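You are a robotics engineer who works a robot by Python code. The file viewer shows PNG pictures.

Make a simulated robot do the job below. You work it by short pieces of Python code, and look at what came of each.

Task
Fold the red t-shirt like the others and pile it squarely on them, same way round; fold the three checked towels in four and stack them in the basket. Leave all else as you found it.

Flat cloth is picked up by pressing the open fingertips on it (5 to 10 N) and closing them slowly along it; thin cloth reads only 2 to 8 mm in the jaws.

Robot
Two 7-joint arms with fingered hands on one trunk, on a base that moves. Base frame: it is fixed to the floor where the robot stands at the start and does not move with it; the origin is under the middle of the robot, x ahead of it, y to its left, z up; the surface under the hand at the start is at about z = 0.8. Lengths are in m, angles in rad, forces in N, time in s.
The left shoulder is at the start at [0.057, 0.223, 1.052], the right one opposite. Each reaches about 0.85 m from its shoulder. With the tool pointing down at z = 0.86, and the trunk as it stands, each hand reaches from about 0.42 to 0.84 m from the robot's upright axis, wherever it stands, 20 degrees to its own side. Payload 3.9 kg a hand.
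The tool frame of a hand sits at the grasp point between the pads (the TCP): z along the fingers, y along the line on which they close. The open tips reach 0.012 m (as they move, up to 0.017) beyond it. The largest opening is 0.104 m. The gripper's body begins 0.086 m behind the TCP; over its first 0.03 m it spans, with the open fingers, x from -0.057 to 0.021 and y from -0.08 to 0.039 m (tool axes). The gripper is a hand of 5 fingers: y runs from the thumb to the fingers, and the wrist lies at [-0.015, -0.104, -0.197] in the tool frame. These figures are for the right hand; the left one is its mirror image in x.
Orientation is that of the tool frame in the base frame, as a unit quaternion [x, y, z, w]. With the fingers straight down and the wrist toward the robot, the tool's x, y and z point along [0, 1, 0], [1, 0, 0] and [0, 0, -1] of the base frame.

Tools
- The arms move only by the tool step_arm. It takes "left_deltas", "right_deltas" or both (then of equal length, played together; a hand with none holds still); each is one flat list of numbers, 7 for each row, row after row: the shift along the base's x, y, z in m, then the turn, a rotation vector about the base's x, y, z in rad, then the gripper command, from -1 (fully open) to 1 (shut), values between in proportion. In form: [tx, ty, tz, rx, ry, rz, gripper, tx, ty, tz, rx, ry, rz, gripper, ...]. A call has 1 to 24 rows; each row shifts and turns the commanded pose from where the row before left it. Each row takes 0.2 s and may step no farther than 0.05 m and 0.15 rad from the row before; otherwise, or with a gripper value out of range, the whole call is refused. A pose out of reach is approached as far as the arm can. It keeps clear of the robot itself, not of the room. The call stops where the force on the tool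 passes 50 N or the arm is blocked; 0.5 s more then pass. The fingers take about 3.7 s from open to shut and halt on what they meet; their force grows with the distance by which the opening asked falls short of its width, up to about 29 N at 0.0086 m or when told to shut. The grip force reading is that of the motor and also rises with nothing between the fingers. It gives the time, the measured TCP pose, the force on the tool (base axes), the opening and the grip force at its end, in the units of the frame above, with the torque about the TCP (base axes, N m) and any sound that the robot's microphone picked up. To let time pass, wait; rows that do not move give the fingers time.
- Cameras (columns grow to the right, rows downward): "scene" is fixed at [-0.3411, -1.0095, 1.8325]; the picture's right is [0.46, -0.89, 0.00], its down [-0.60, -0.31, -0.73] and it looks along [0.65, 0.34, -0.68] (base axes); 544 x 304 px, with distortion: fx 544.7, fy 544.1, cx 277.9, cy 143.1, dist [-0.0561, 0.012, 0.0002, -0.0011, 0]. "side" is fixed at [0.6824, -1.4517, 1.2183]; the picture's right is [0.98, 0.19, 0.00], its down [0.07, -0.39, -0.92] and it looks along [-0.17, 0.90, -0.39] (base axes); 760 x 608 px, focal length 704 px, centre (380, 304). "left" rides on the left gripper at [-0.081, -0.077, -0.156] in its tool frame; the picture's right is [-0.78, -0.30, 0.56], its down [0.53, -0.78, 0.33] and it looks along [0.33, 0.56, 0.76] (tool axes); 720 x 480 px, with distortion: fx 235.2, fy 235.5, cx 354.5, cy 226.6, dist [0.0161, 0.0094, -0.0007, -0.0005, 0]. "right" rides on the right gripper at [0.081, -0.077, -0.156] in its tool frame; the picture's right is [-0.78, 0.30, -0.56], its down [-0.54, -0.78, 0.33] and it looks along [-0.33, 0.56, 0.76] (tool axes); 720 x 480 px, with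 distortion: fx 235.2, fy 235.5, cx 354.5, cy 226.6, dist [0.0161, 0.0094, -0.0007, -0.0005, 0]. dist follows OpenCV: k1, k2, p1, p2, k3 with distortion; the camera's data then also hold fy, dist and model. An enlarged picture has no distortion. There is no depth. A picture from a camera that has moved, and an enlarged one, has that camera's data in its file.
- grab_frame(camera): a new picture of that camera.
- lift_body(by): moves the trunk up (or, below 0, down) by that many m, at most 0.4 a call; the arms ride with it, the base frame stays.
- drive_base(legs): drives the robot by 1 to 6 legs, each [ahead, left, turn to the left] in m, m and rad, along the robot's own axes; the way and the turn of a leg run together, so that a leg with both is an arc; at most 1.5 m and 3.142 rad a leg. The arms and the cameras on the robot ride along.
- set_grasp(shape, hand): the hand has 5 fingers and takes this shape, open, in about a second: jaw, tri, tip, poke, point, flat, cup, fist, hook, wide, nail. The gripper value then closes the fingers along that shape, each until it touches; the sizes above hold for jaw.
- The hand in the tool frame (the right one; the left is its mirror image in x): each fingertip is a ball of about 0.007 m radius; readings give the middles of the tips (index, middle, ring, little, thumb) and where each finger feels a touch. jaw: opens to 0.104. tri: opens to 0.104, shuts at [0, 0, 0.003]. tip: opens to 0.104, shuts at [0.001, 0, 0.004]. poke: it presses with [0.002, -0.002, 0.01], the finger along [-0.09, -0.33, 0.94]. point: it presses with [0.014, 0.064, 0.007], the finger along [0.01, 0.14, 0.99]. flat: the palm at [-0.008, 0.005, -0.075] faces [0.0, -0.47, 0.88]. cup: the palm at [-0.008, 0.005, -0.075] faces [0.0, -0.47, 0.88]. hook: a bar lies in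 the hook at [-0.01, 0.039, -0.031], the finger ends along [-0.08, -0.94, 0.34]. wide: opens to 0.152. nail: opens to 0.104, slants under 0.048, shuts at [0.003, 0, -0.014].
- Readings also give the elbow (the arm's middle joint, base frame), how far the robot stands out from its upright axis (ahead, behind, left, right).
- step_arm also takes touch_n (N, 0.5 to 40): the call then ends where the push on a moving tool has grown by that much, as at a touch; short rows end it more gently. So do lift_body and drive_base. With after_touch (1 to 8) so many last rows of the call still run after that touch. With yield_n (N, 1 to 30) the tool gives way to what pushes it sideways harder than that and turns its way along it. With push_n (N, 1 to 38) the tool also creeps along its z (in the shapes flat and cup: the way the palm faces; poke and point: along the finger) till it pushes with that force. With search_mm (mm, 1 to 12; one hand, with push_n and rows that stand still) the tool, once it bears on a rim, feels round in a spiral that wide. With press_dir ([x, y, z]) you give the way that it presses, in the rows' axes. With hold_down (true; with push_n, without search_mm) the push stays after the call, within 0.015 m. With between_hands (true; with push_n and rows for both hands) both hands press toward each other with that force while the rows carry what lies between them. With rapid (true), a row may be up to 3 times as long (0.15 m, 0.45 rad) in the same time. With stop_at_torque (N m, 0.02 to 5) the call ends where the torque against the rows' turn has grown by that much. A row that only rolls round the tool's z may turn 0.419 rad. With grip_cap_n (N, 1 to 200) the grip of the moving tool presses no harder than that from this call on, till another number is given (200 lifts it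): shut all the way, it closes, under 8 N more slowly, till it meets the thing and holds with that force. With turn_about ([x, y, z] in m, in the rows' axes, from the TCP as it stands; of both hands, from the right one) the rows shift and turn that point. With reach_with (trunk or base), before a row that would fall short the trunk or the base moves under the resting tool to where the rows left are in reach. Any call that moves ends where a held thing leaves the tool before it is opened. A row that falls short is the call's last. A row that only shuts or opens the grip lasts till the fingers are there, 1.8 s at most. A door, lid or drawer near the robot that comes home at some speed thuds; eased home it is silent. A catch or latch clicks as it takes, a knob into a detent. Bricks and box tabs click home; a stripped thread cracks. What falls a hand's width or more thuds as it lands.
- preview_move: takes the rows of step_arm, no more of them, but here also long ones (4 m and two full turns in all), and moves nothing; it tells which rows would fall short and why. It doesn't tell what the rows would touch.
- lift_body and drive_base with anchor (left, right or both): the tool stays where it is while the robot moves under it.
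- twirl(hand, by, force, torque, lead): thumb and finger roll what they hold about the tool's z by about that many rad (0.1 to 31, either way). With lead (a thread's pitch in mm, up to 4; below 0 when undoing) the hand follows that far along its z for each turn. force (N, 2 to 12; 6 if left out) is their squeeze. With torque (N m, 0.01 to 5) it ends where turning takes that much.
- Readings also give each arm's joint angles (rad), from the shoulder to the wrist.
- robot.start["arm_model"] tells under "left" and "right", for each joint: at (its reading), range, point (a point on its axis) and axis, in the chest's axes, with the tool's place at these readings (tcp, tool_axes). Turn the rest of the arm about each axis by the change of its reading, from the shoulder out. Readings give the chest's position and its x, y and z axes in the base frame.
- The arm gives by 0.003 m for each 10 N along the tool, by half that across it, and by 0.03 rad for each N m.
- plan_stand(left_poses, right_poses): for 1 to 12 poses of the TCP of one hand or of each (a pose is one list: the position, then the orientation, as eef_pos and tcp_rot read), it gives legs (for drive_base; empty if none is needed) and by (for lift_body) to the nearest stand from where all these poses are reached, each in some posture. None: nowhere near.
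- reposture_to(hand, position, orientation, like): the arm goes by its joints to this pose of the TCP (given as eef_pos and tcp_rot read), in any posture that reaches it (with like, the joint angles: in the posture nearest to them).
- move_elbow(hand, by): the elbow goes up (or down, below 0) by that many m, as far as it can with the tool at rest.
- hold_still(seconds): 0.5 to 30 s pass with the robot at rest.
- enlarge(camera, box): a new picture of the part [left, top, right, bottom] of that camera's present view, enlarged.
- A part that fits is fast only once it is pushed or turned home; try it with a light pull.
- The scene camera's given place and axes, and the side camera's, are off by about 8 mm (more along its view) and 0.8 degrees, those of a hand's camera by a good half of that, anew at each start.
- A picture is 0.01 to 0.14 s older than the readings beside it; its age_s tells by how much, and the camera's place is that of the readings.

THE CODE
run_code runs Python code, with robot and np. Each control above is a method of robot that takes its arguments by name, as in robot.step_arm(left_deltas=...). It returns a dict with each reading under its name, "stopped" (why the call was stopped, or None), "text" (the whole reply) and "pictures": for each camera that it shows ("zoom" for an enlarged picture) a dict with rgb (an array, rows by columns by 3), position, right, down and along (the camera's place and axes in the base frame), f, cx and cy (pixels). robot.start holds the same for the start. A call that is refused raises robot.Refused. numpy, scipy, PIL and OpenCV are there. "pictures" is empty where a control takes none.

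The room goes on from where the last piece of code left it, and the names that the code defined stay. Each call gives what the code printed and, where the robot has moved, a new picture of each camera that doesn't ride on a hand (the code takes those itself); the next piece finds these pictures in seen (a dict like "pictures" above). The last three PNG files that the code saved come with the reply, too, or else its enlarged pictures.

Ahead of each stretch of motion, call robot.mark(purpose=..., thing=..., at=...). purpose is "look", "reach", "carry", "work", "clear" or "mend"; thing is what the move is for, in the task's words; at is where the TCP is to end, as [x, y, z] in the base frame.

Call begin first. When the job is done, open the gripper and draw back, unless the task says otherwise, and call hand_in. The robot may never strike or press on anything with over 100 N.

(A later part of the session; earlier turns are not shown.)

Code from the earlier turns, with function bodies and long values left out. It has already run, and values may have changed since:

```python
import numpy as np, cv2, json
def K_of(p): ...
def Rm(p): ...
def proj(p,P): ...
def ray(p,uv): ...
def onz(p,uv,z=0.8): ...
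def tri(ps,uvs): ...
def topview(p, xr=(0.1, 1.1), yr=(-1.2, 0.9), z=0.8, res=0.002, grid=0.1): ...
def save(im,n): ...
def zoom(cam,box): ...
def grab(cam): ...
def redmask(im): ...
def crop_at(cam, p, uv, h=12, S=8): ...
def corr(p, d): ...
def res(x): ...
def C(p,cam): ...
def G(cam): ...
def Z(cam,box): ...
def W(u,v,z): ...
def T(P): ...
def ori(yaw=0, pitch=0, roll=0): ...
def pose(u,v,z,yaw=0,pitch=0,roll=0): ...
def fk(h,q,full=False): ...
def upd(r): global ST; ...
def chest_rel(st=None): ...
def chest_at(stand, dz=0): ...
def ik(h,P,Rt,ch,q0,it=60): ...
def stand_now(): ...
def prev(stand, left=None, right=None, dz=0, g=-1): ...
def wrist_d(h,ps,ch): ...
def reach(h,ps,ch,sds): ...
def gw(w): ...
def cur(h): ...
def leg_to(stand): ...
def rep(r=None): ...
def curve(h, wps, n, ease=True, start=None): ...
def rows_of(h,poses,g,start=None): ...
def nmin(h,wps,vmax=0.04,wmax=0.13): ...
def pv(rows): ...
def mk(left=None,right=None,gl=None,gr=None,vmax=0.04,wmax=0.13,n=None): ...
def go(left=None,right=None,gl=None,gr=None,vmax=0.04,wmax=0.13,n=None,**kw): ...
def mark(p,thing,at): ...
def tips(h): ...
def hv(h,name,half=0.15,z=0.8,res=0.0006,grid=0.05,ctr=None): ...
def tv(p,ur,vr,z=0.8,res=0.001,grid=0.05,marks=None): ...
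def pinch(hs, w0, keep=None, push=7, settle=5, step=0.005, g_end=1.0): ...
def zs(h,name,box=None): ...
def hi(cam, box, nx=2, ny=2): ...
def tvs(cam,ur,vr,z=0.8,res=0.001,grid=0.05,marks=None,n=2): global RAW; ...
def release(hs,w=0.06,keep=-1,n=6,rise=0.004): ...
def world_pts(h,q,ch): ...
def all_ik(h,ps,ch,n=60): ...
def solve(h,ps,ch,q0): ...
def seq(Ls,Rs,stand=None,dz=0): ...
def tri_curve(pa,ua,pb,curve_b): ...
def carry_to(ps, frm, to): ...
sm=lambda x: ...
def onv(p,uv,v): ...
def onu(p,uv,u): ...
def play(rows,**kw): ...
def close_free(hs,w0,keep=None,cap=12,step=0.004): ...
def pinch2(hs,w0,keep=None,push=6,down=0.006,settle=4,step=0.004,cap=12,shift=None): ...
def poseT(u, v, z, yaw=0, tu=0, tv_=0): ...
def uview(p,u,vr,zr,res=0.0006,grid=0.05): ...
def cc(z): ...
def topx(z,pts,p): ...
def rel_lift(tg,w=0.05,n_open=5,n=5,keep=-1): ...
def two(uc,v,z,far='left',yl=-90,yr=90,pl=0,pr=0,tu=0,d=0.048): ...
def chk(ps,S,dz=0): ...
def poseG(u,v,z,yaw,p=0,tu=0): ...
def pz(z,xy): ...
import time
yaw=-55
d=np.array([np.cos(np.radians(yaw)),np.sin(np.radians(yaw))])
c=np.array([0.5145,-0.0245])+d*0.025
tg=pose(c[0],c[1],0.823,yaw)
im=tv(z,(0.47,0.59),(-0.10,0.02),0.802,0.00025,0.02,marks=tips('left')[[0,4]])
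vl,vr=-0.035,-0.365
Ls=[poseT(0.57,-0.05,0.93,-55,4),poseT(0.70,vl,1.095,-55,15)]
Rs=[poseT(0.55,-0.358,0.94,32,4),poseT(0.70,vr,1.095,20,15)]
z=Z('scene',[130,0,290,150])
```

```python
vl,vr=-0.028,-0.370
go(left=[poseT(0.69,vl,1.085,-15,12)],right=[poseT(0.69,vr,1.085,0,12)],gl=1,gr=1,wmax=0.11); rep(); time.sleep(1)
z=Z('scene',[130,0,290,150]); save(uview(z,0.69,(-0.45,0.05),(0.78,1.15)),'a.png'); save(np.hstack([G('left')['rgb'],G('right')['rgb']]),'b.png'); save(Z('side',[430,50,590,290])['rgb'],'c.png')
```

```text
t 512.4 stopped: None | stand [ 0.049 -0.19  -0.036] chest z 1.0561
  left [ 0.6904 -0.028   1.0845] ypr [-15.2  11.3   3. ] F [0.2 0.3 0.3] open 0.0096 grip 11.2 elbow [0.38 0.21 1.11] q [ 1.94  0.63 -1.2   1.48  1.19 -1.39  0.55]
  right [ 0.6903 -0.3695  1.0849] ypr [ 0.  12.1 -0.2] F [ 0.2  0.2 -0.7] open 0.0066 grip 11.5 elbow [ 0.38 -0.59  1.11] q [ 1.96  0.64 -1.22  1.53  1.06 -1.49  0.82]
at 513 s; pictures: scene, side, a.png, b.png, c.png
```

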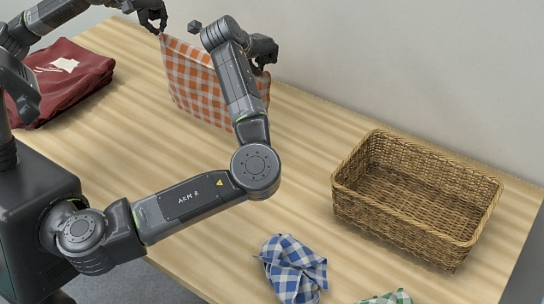

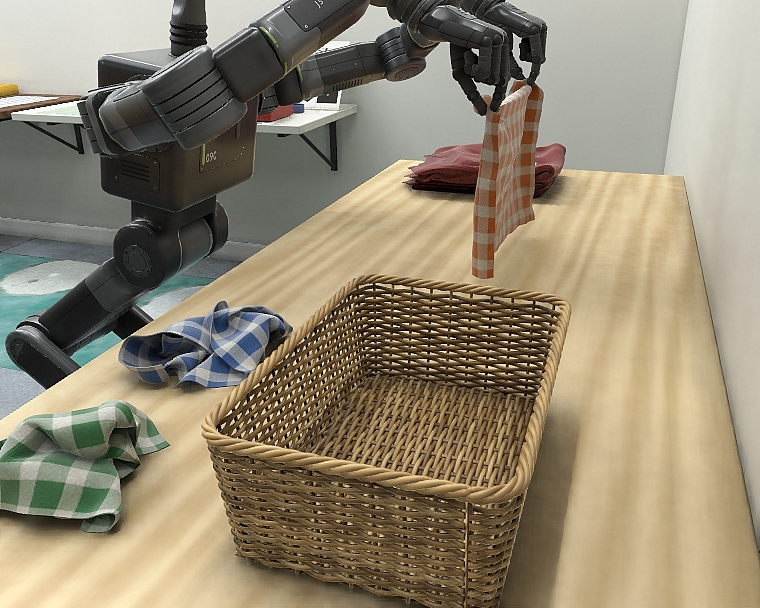

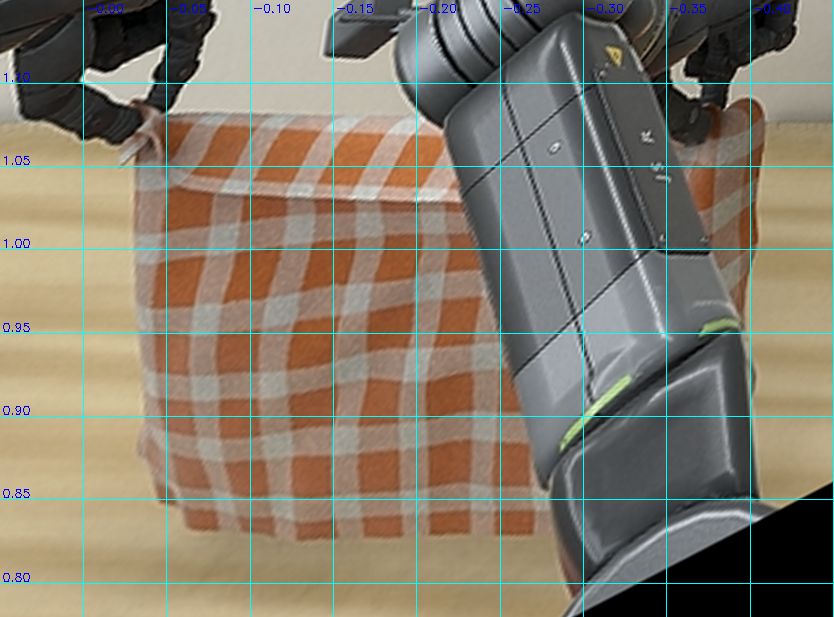

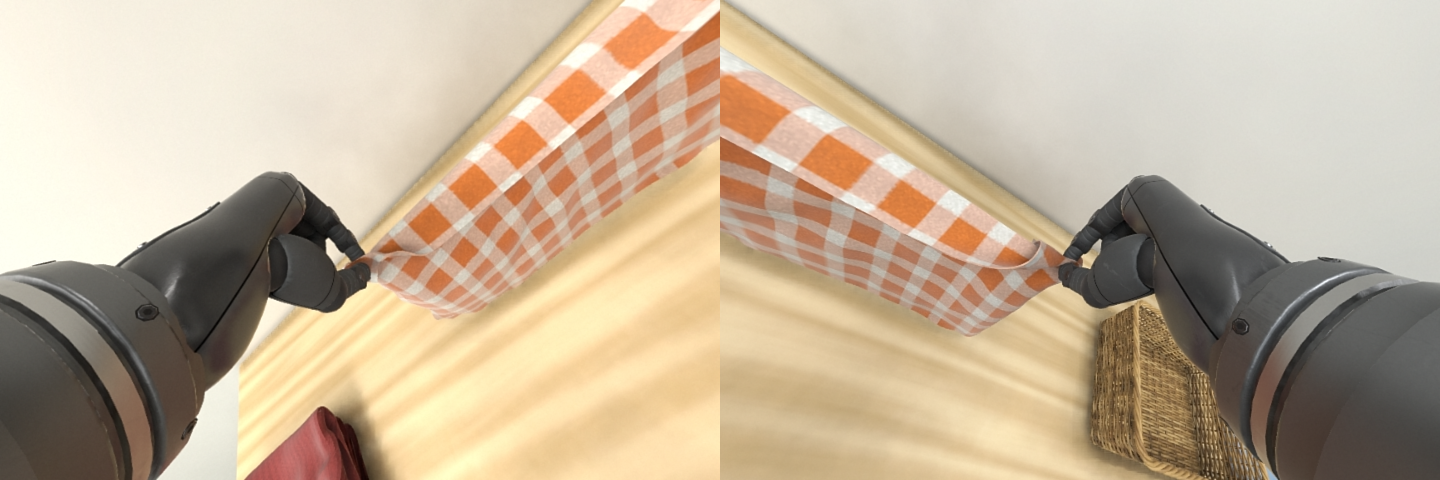

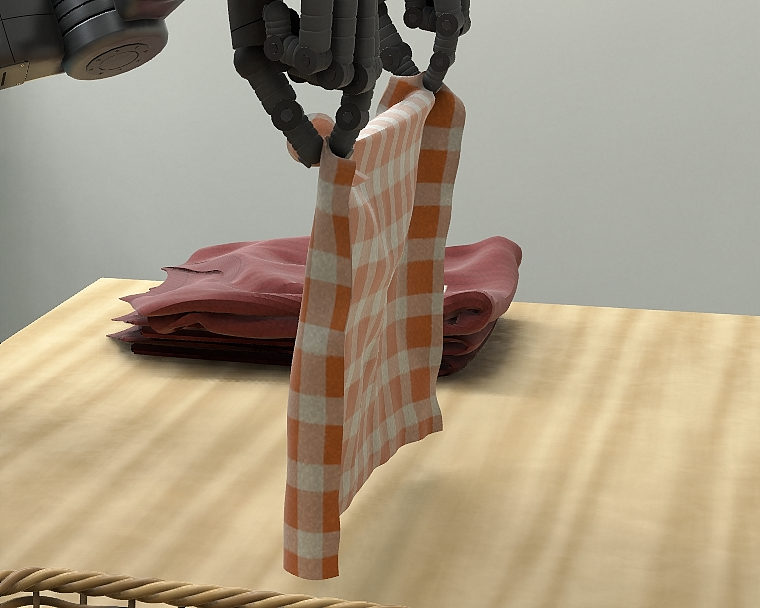

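```python
vl,vr=-0.027,-0.371
Ls=[poseT(0.625,vl,1.025,-12,8),poseT(0.53,vl,0.935,-22,2),poseT(0.445,vl,0.88,-35,-5)]
Rs=[poseT(0.625,vr,1.025,-8,8),poseT(0.53,vr,0.935,0,0),poseT(0.445,vr,0.88,10,-10)]
mark('work','orange checked towel',Rs[-1])
print(seq(Ls+[poseT(0.55,vl,0.91,-40,-15),poseT(0.66,vl,0.822,-45,-28)],Rs+[poseT(0.55,vr,0.91,10,-15),poseT(0.66,vr,0.822,5,-25)]))
go(left=Ls,right=Rs,gl=1,gr=1,vmax=0.03); rep()
save(tvs('scene',(0.33,0.78),(-0.48,0.08),0.802,0.0006,0.05),'a.png')
hv('left','b.png',half=0.25,res=0.0008,ctr=(0.55,-0.18)); hv('right','c.png',half=0.25,res=0.0008,ctr=(0.55,-0.22))
```

```text
[]
t 516.3 stopped: None | stand [ 0.049 -0.19  -0.036] chest z 1.0556
  left [ 0.4444 -0.0276  0.8801] ypr [-35.2  -3.9  -2.6] F [0.5 0.4 0.4] open 0.0096 grip 11.1 elbow [0.27 0.32 1.03] q [ 1.56  1.12 -1.23  2.36  1.34 -1.26  0.66]
  right [ 0.4444 -0.3709  0.8803] ypr [10.1 -9.9  2.3] F [ 0.   0.6 -0.3] open 0.0066 grip 10.9 elbow [ 0.29 -0.69  1.04] q [ 1.63  1.05 -1.27  2.38  1.26 -1.52  1.14]
at 517 s; pictures: scene, side, a.png, b.png, c.png
```

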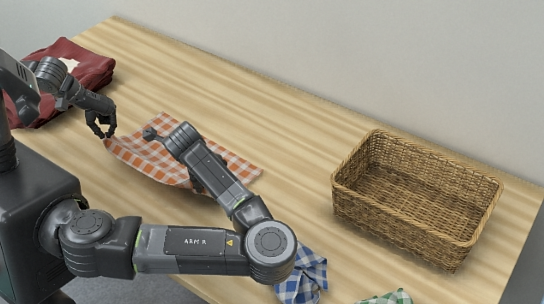

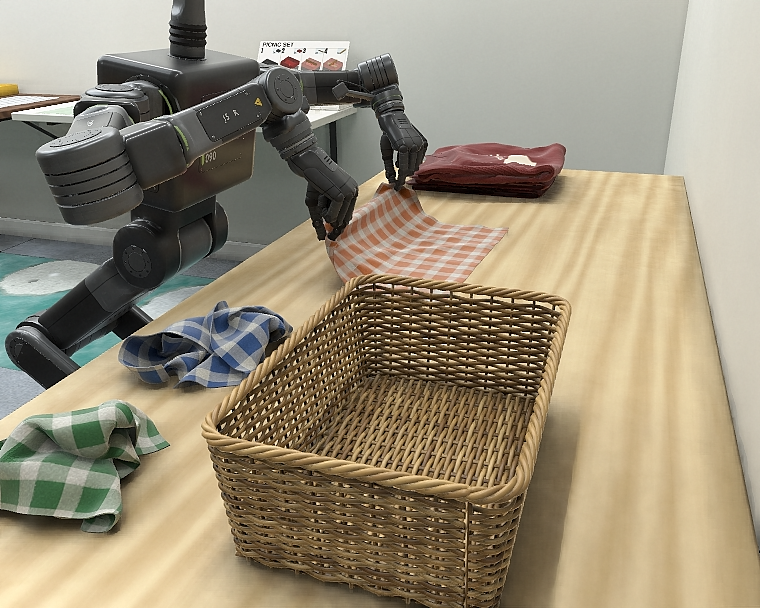

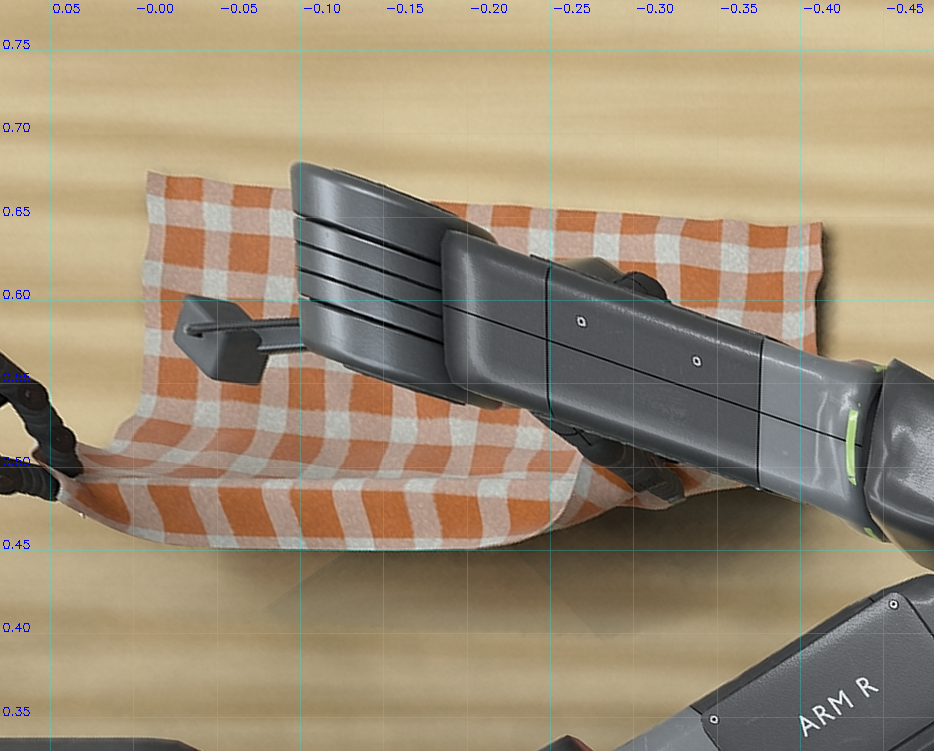

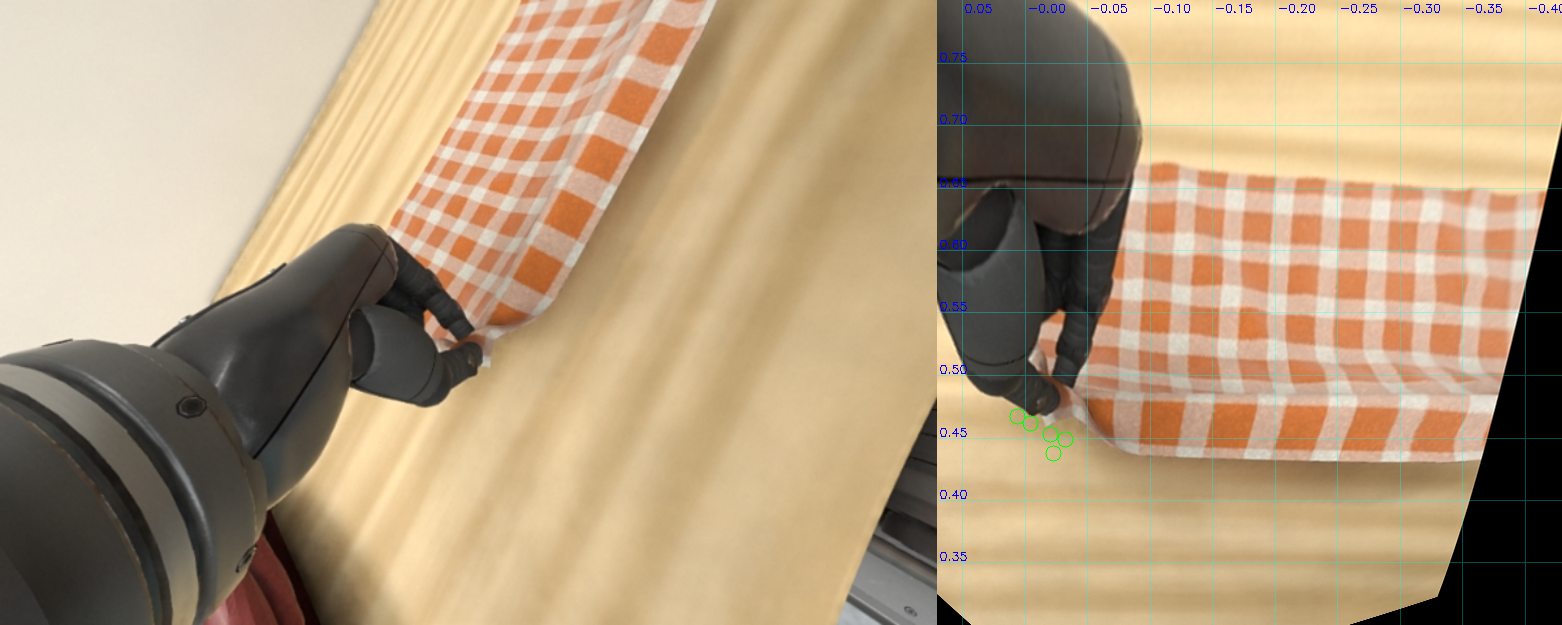

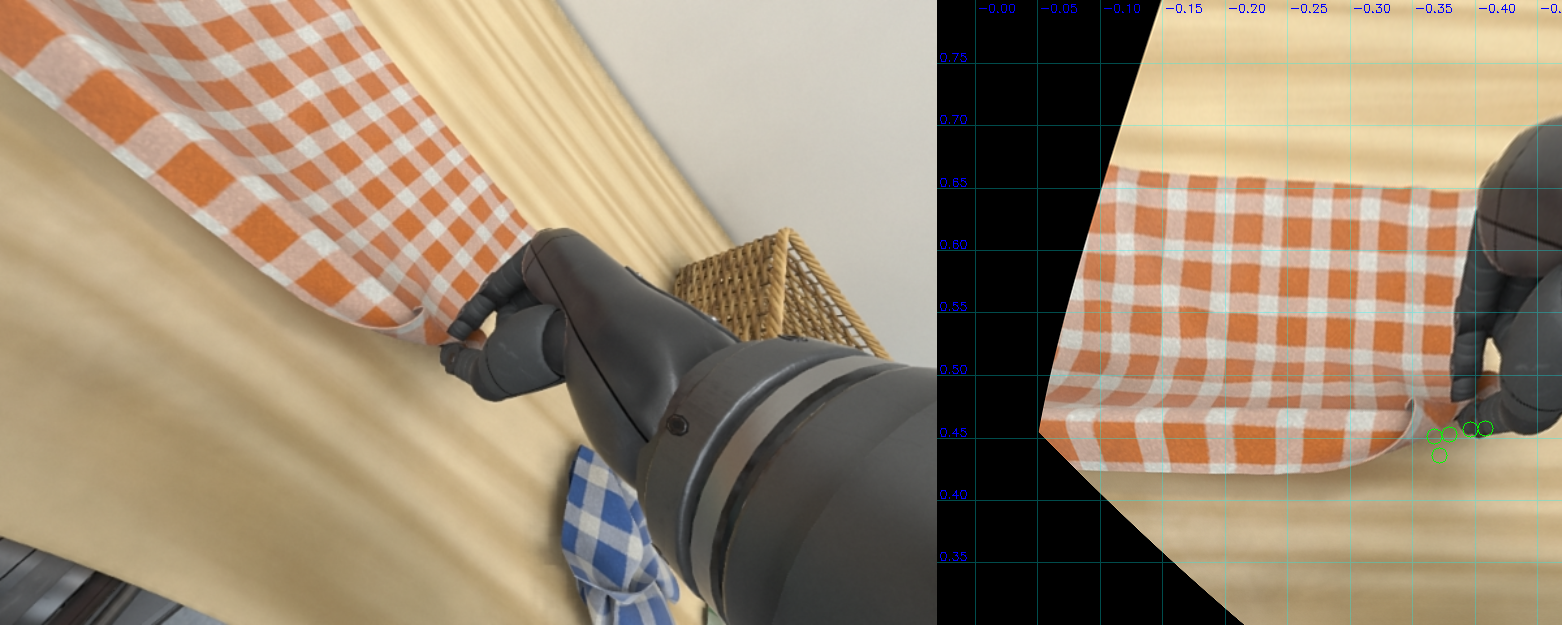

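```python
Ls=[poseT(0.485,-0.028,0.90,-38,-10),poseT(0.54,-0.030,0.905,-42,-18),poseT(0.60,-0.033,0.87,-45,-27),poseT(0.638,-0.036,0.826,-45,-34)]
Rs=[poseT(0.475,-0.371,0.897,10,-13),poseT(0.52,-0.372,0.90,10,-19),poseT(0.573,-0.375,0.868,10,-26),poseT(0.608,-0.377,0.826,10,-32)]
mark('work','orange checked towel',Rs[-1])
go(left=Ls,right=Rs,gl=1,gr=1,vmax=0.025); rep()
save(tvs('scene',(0.46,0.73),(-0.47,0.05),0.806,0.0005,0.05),'a.png')
save(np.hstack([Z('left',[260,130,500,370])['rgb'],Z('right',[220,130,460,370])['rgb']]),'b.png'); save(Z('side',[360,190,540,310])['rgb'],'c.png')
```

```text
t 519.6 stopped: None | stand [ 0.049 -0.19  -0.036] chest z 1.0557
  left [ 0.6387 -0.0357  0.8263] ypr [-50.  -23.3 -25.5] F [ 0.6 -0.2  0.3] open 0.0096 grip 10.6 elbow [0.41 0.15 1.01] q [ 1.59  0.44 -1.3   0.89  1.77 -1.55 -0.22]
  right [ 0.6083 -0.3778  0.8259] ypr [ 11.8 -31.3   5.8] F [-0.2  0.6 -0.1] open 0.0066 grip 11.1 elbow [ 0.38 -0.59  1.02] q [ 1.6   0.63 -1.34  1.36  1.45 -1.56  0.57]
at 520 s; pictures: scene, side, a.png, b.png, c.png
```

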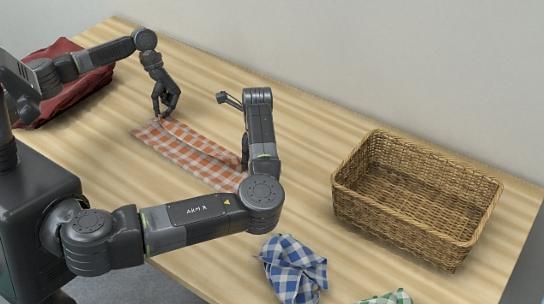

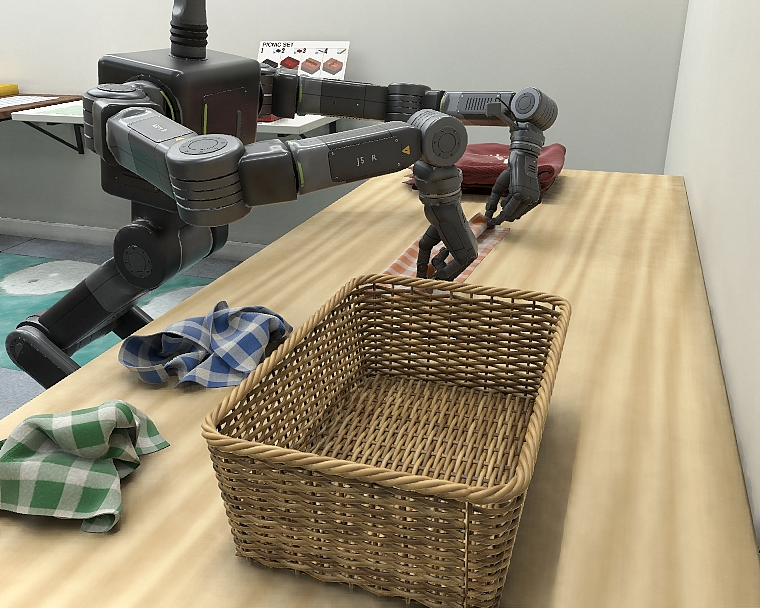

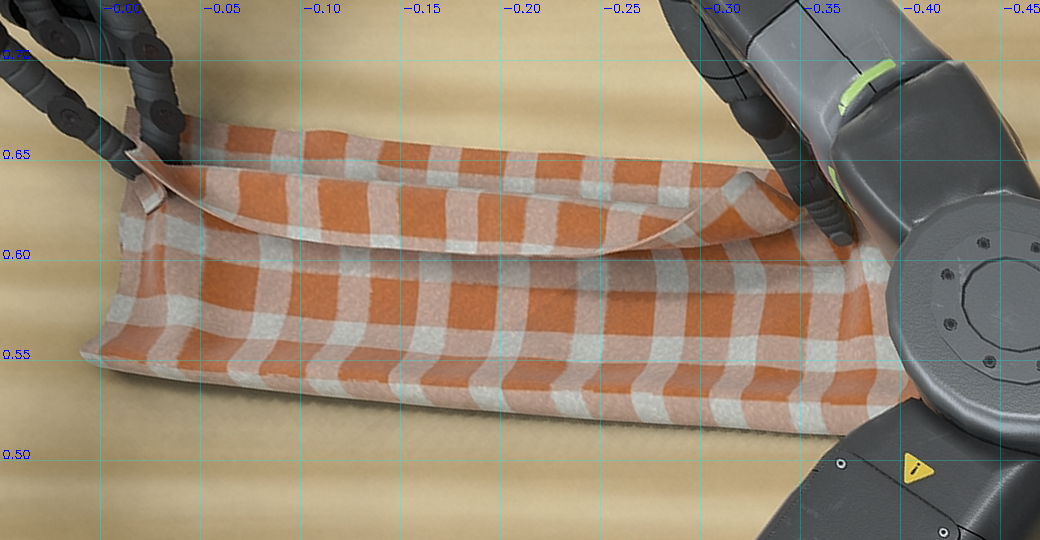

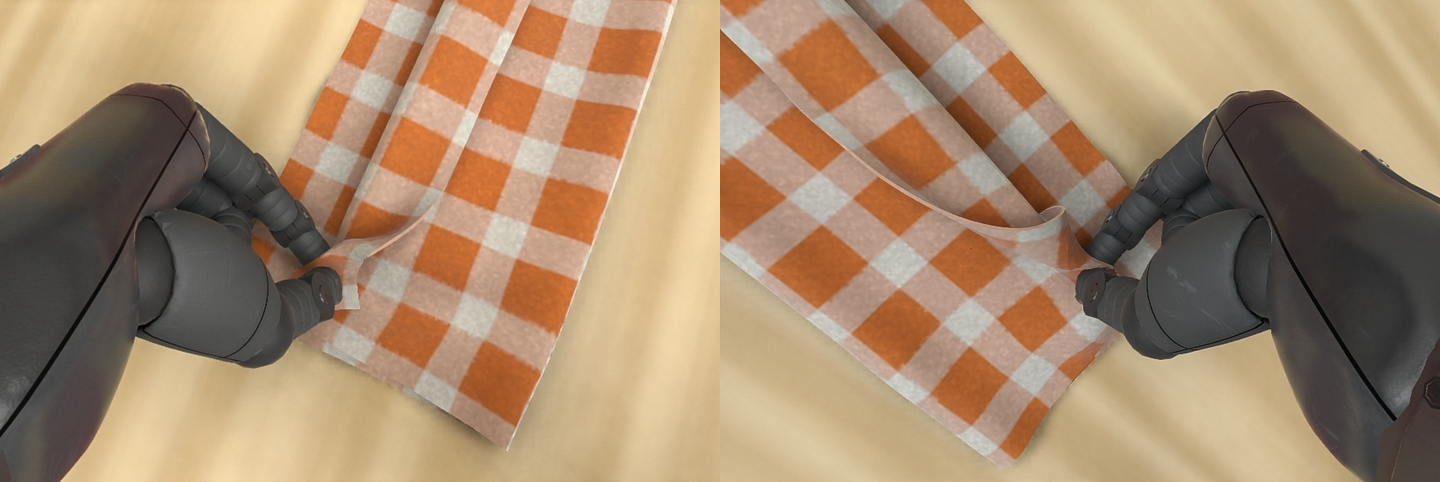

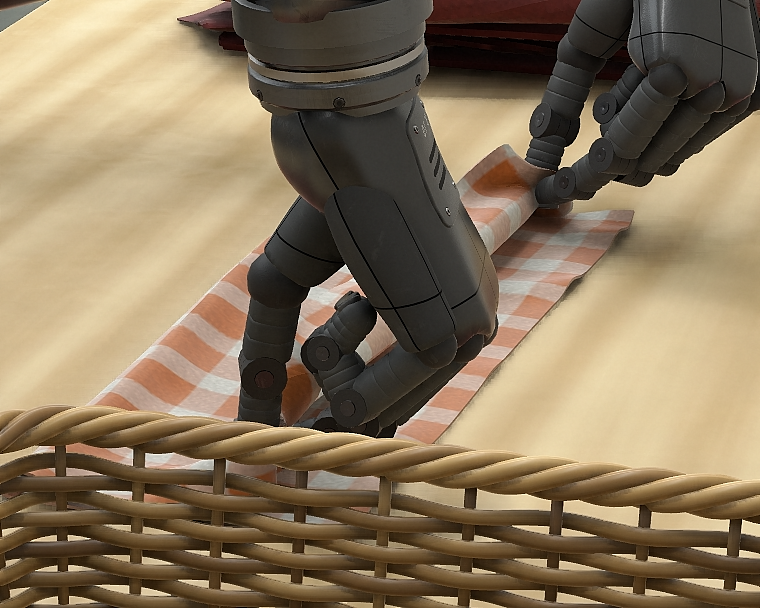

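```python
mark('clear','orange checked towel',poseT(0.615,-0.39,0.88))
rel_lift({'left':[poseT(0.645,-0.02,0.88,-58,-15)],'right':[poseT(0.615,-0.39,0.885,30,-15)]},keep={'left':0,'right':0})
save(tvs('scene',(0.46,0.73),(-0.47,0.05),0.806,0.0005,0.05),'a.png')
hv('left','b.png',half=0.2,res=0.0007,z=0.806,ctr=(0.6,-0.12)); hv('right','c.png',half=0.2,res=0.0007,z=0.806,ctr=(0.6,-0.27))
```

```text
t 523.3 stopped: None | stand [ 0.049 -0.19  -0.036] chest z 1.056
  left [ 0.6447 -0.0195  0.8797] ypr [-58.8  -8.1 -12.9] F [0.9 0.9 0.6] open 0.0479 grip 0.1 elbow [0.38 0.21 1.02] q [ 1.62  0.61 -1.22  1.17  1.77 -1.42 -0.41]
  right [ 0.615  -0.3901  0.8846] ypr [ 31.  -13.1   7.8] F [ 0.1  0.  -0.5] open 0.0465 grip 0.0 elbow [ 0.35 -0.63  1.02] q [ 1.6   0.79 -1.2   1.55  1.49 -1.4   0.24]
at 523 s; pictures: scene, side, a.png, b.png, c.png
```

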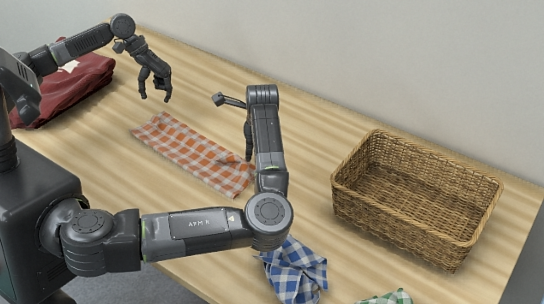

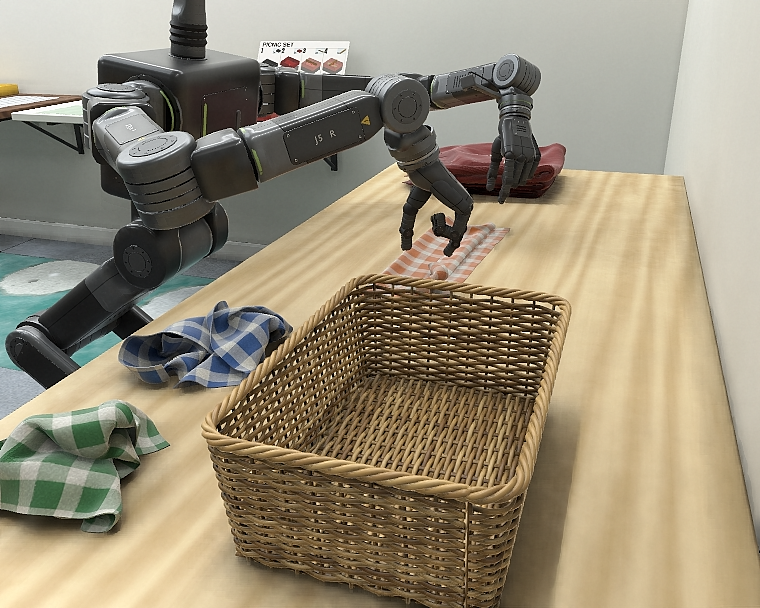

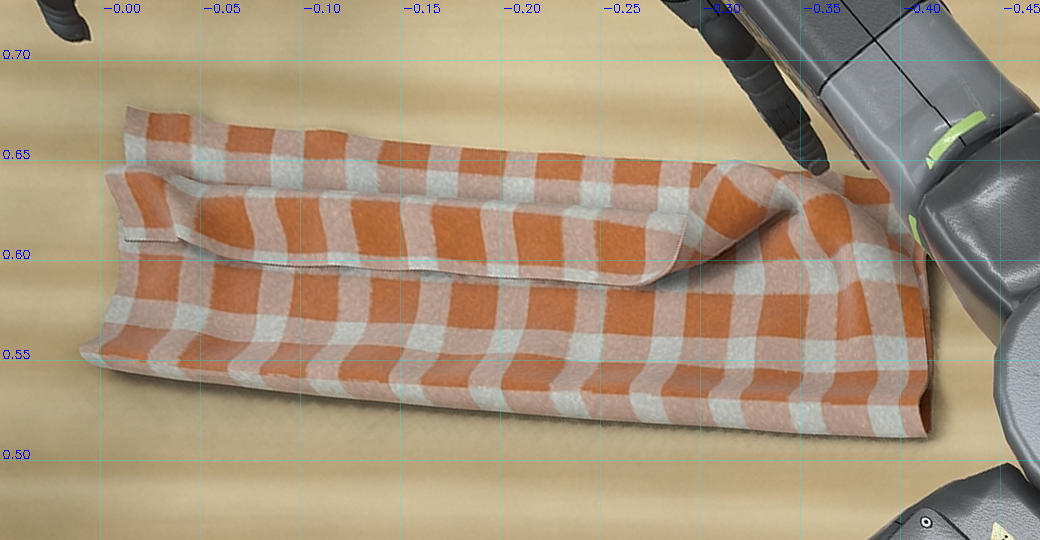

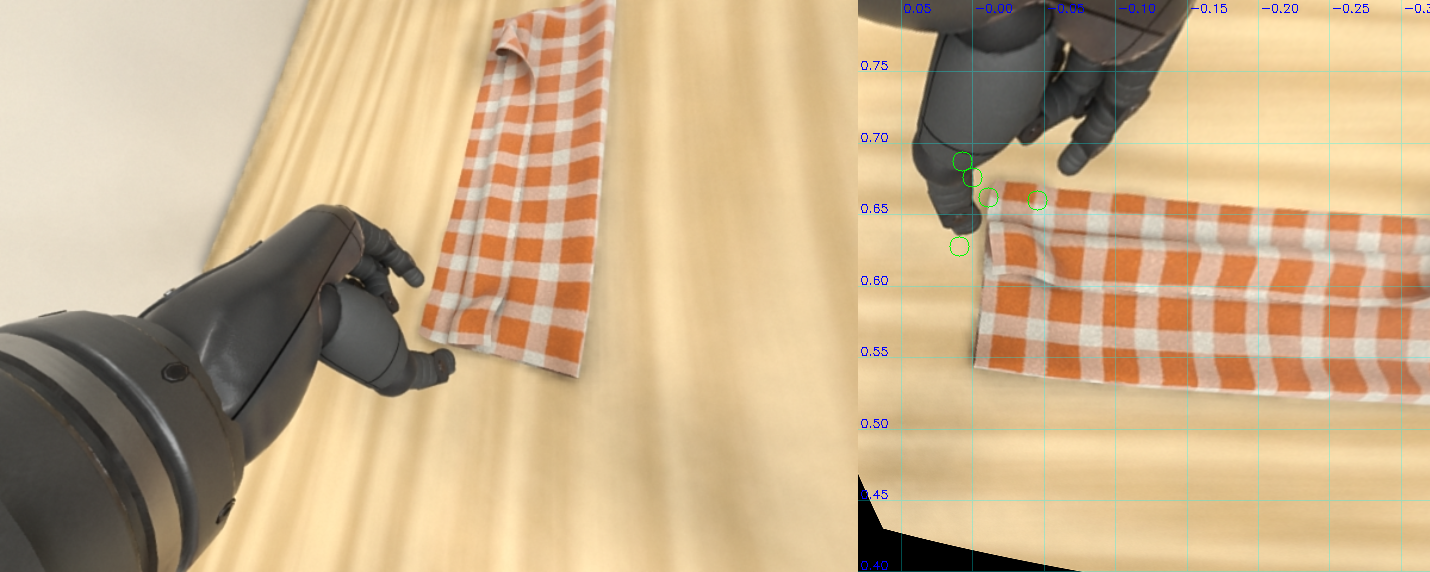

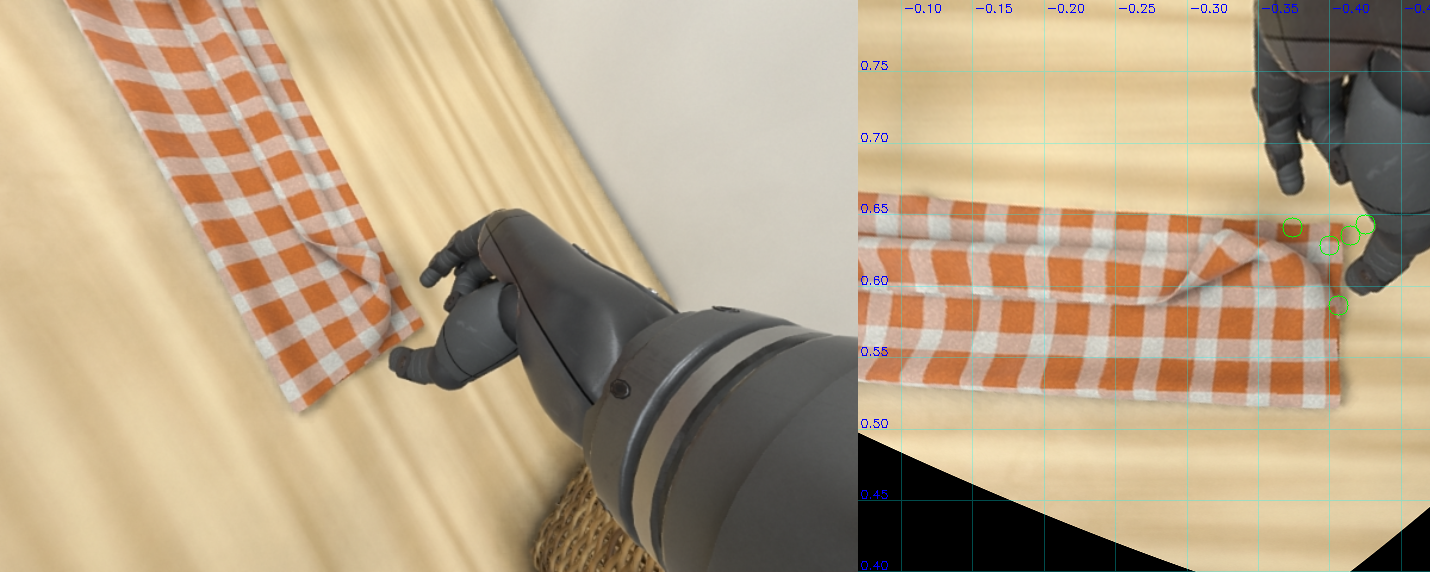

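```python
zr=Z('right',[230,170,370,300]); zl=Z('left',[330,215,450,315]); zl2=Z('left',[395,5,465,75]); zsd=Z('side',[400,215,520,300]); zsc=Z('scene',[205,140,265,200]); zsc2=Z('scene',[125,105,180,150])
save(np.vstack([np.hstack([zr['rgb'],zl['rgb']]),np.hstack([zl2['rgb'],zl2['rgb']*0])]),'a.png'); save(zsd['rgb'],'b.png'); save(np.hstack([zsc['rgb'],zsc2['rgb']]),'c.png')
```

```text
at 523 s; pictures: a.png, b.png, c.png
```

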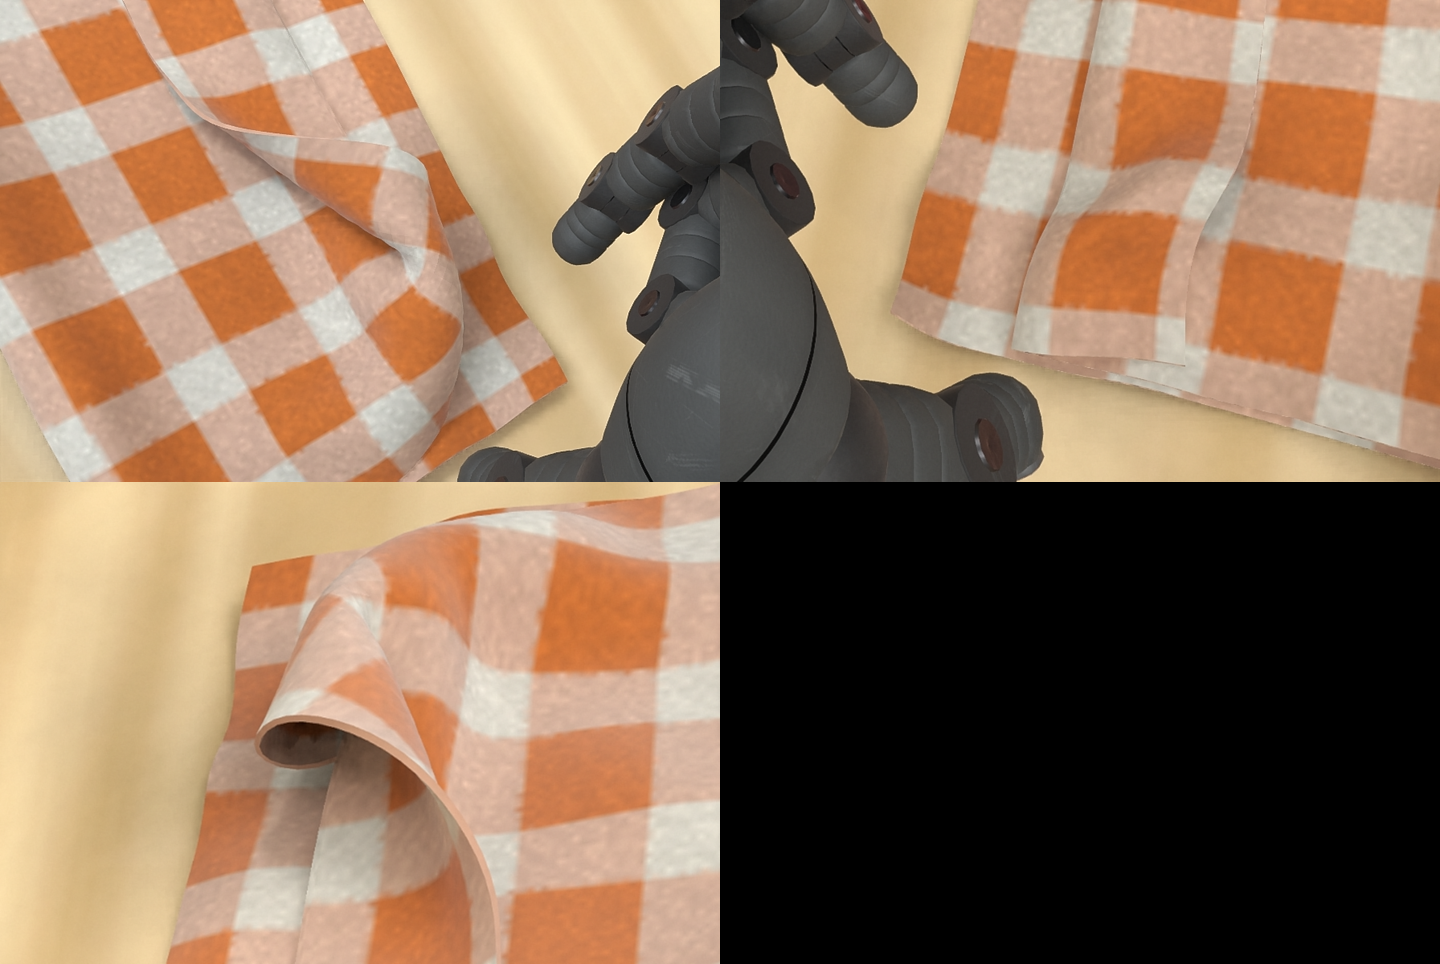

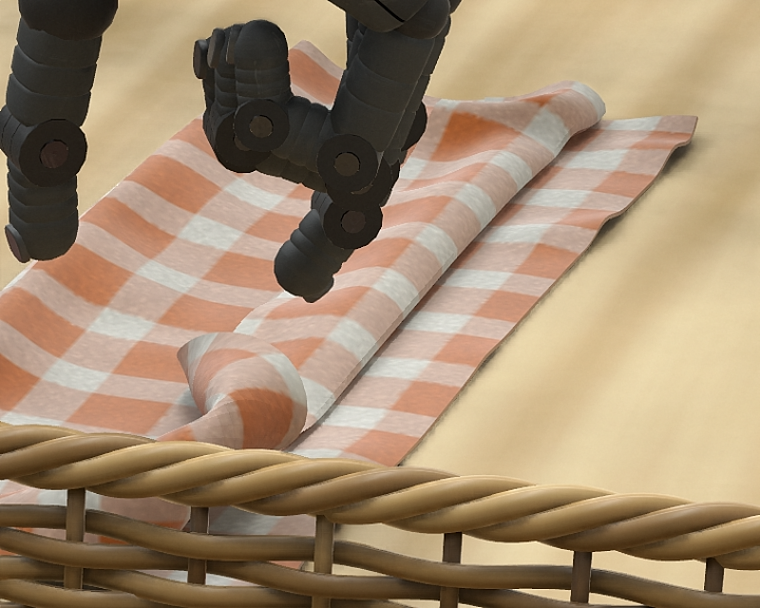

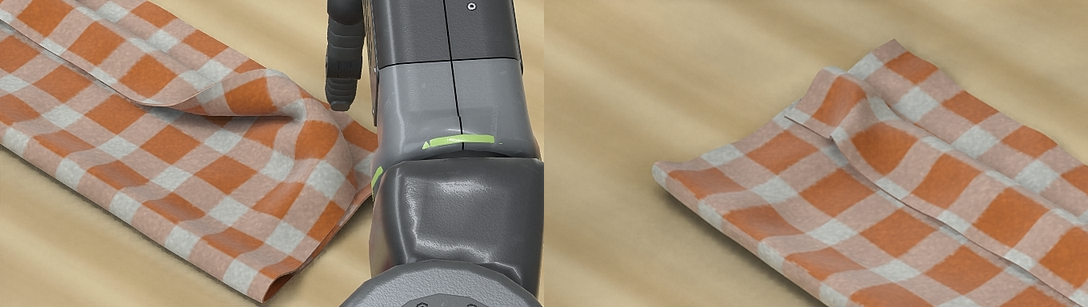

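```python
e_l=[(497,470),(492,400),(470,345),(430,290),(385,255),(340,238),(300,234),(268,244),(256,262),(268,280),(300,286),(335,279)]
for a in [(155,60),(205,120),(250,131),(300,137),(350,141),(392,147),(418,160),(428,185)]: print(a,tri_curve(zr,a,zl2,e_l))
print('apex',np.round(T(tri([zr,zl2],[(410,262),(365,125)])[0]),3))
print('C4',np.round(T(tri([zl,zsc2],[(465,366),(784-544,116)])[0]),3),'hem fold left end',np.round(T(tri([zl,zsc2],[(293,348),(822-544,70)])[0]),3))
```

```text
(155, 60) (array([ 0.585, -0.272,  0.824]), array([1.7, 2.5]))
(205, 120) (array([ 0.588, -0.291,  0.823]), array([0. , 0.2]))
(250, 131) (array([ 0.595, -0.301,  0.831]), array([0.2, 0.5]))
(300, 137) (array([ 0.605, -0.31 ,  0.836]), array([0.1, 0.2]))
(350, 141) (array([ 0.617, -0.316,  0.831]), array([0.1, 0.3]))
(392, 147) (array([ 0.625, -0.323,  0.835]), array([0.1, 0.2]))
(418, 160) (array([ 0.631, -0.329,  0.828]), array([3. , 4.8]))
(428, 185) (array([ 0.632, -0.336,  0.823]), array([1.7, 2.8]))
apex [ 0.613 -0.353  0.832]
C4 [ 0.608 -0.014  0.807] hem fold left end [ 0.64  -0.01   0.812]
at 523 s; pictures: none, as the robot has not moved
```

```python
tg=pose(0.616,-0.329,0.825,-15)
mark('mend','orange checked towel',tg)
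go(left=[pose(0.63,-0.2,0.89,-35),pose(0.617,-0.322,0.865,-16),tg],right=[pose(0.61,-0.45,0.90,28,0,20),pose(0.61,-0.475,0.885,25,0,40)],gl=gw(0.04),gr=gw(0.036),vmax=0.035); rep()
save(Z('left',[280,170,460,350])['rgb'],'a.png'); save(Z('right',[130,130,430,360])['rgb'],'b.png')
```

```text
t 527.8 stopped: None | stand [ 0.049 -0.19  -0.036] chest z 1.0557
  left [ 0.616  -0.3301  0.8251] ypr [-15.4   0.   -0.2] F [0.6 1.  0.1] open 0.0393 grip 0.1 elbow [0.43 0.01 1.02] q [ 1.64 -0.02 -1.52  1.35  0.88 -1.3   1.16]
  right [ 0.6095 -0.4742  0.8852] ypr [24.9  0.  40.2] F [-0.   0.1 -0.2] open 0.035 grip 0.0 elbow [ 0.28 -0.69  0.98] q [ 1.3   1.05 -0.97  1.36  2.06 -1.18 -0.06]
at 528 s; pictures: scene, side, a.png, b.png
```

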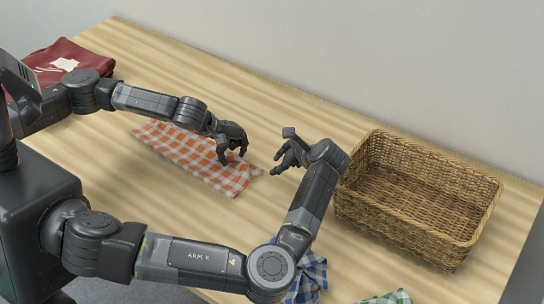

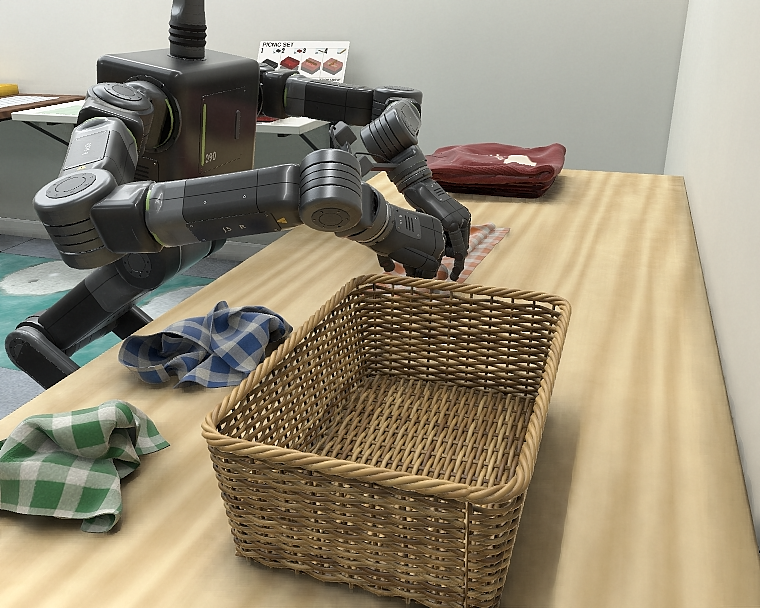

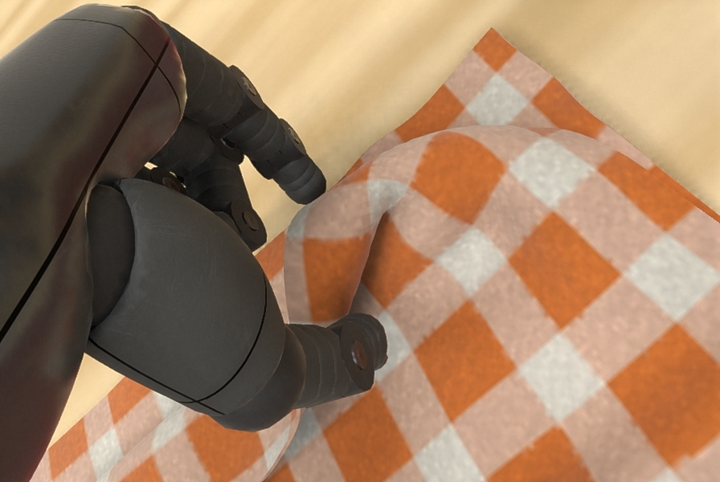

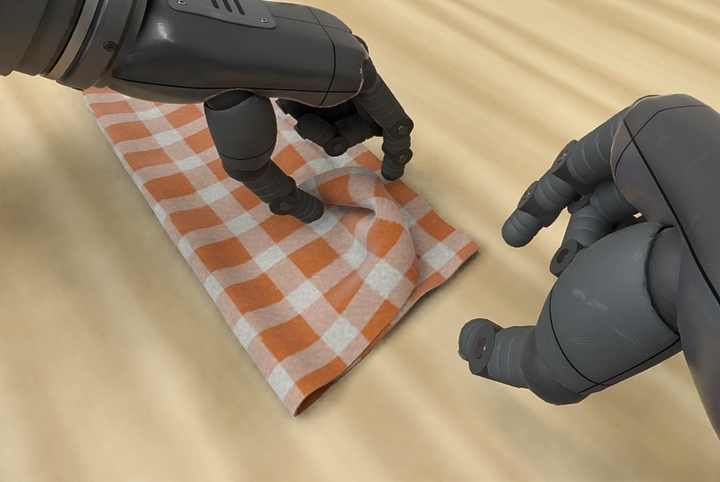

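```python
close_free(['left'],{'left':0.04},{'left':0},cap=9,step=0.005)
go(left=[pose(0.612,-0.33,0.86,-28),pose(0.595,-0.332,0.895,-50)],gl=1,n=8); rep()
save(Z('left',[260,130,520,380])['rgb'],'a.png'); save(Z('right',[100,90,400,340])['rgb'],'b.png'); save(cv2.resize(Z('scene',[170,110,280,205])['rgb'],None,fx=2,fy=2),'c.png')
```

```text
t 530.5 stopped: None | stand [ 0.049 -0.19  -0.036] chest z 1.0557
  left [ 0.6159 -0.3295  0.8258] ypr [-15.4   0.   -0.2] F [0.5 1.2 0.3] open 0.0119 grip 8.8 elbow [0.43 0.01 1.02] q [ 1.64 -0.02 -1.52  1.35  0.88 -1.31  1.16]
  right [ 0.6095 -0.4743  0.8853] ypr [24.9  0.  40.2] F [ 0.1 -0.1 -0.3] open 0.035 grip 0.2 elbow [ 0.28 -0.69  0.98] q [ 1.3   1.05 -0.97  1.36  2.06 -1.18 -0.06]
t 532.5 stopped: None | stand [ 0.049 -0.19  -0.036] chest z 1.0565
  left [ 0.5952 -0.3313  0.8952] ypr [-49.9   0.1   0.2] F [0.5 0.8 0. ] open 0.0116 grip 8.8 elbow [0.43 0.04 1.04] q [ 1.71  0.09 -1.39  1.39  1.23 -1.15  0.46]
  right [ 0.6094 -0.4743  0.8853] ypr [24.8  0.2 40.2] F [ 0.1  0.  -0.2] open 0.035 grip 0.0 elbow [ 0.27 -0.69  0.99] q [ 1.3   1.05 -0.97  1.36  2.06 -1.18 -0.06]
at 533 s; pictures: scene, side, a.png, b.png, c.png
```

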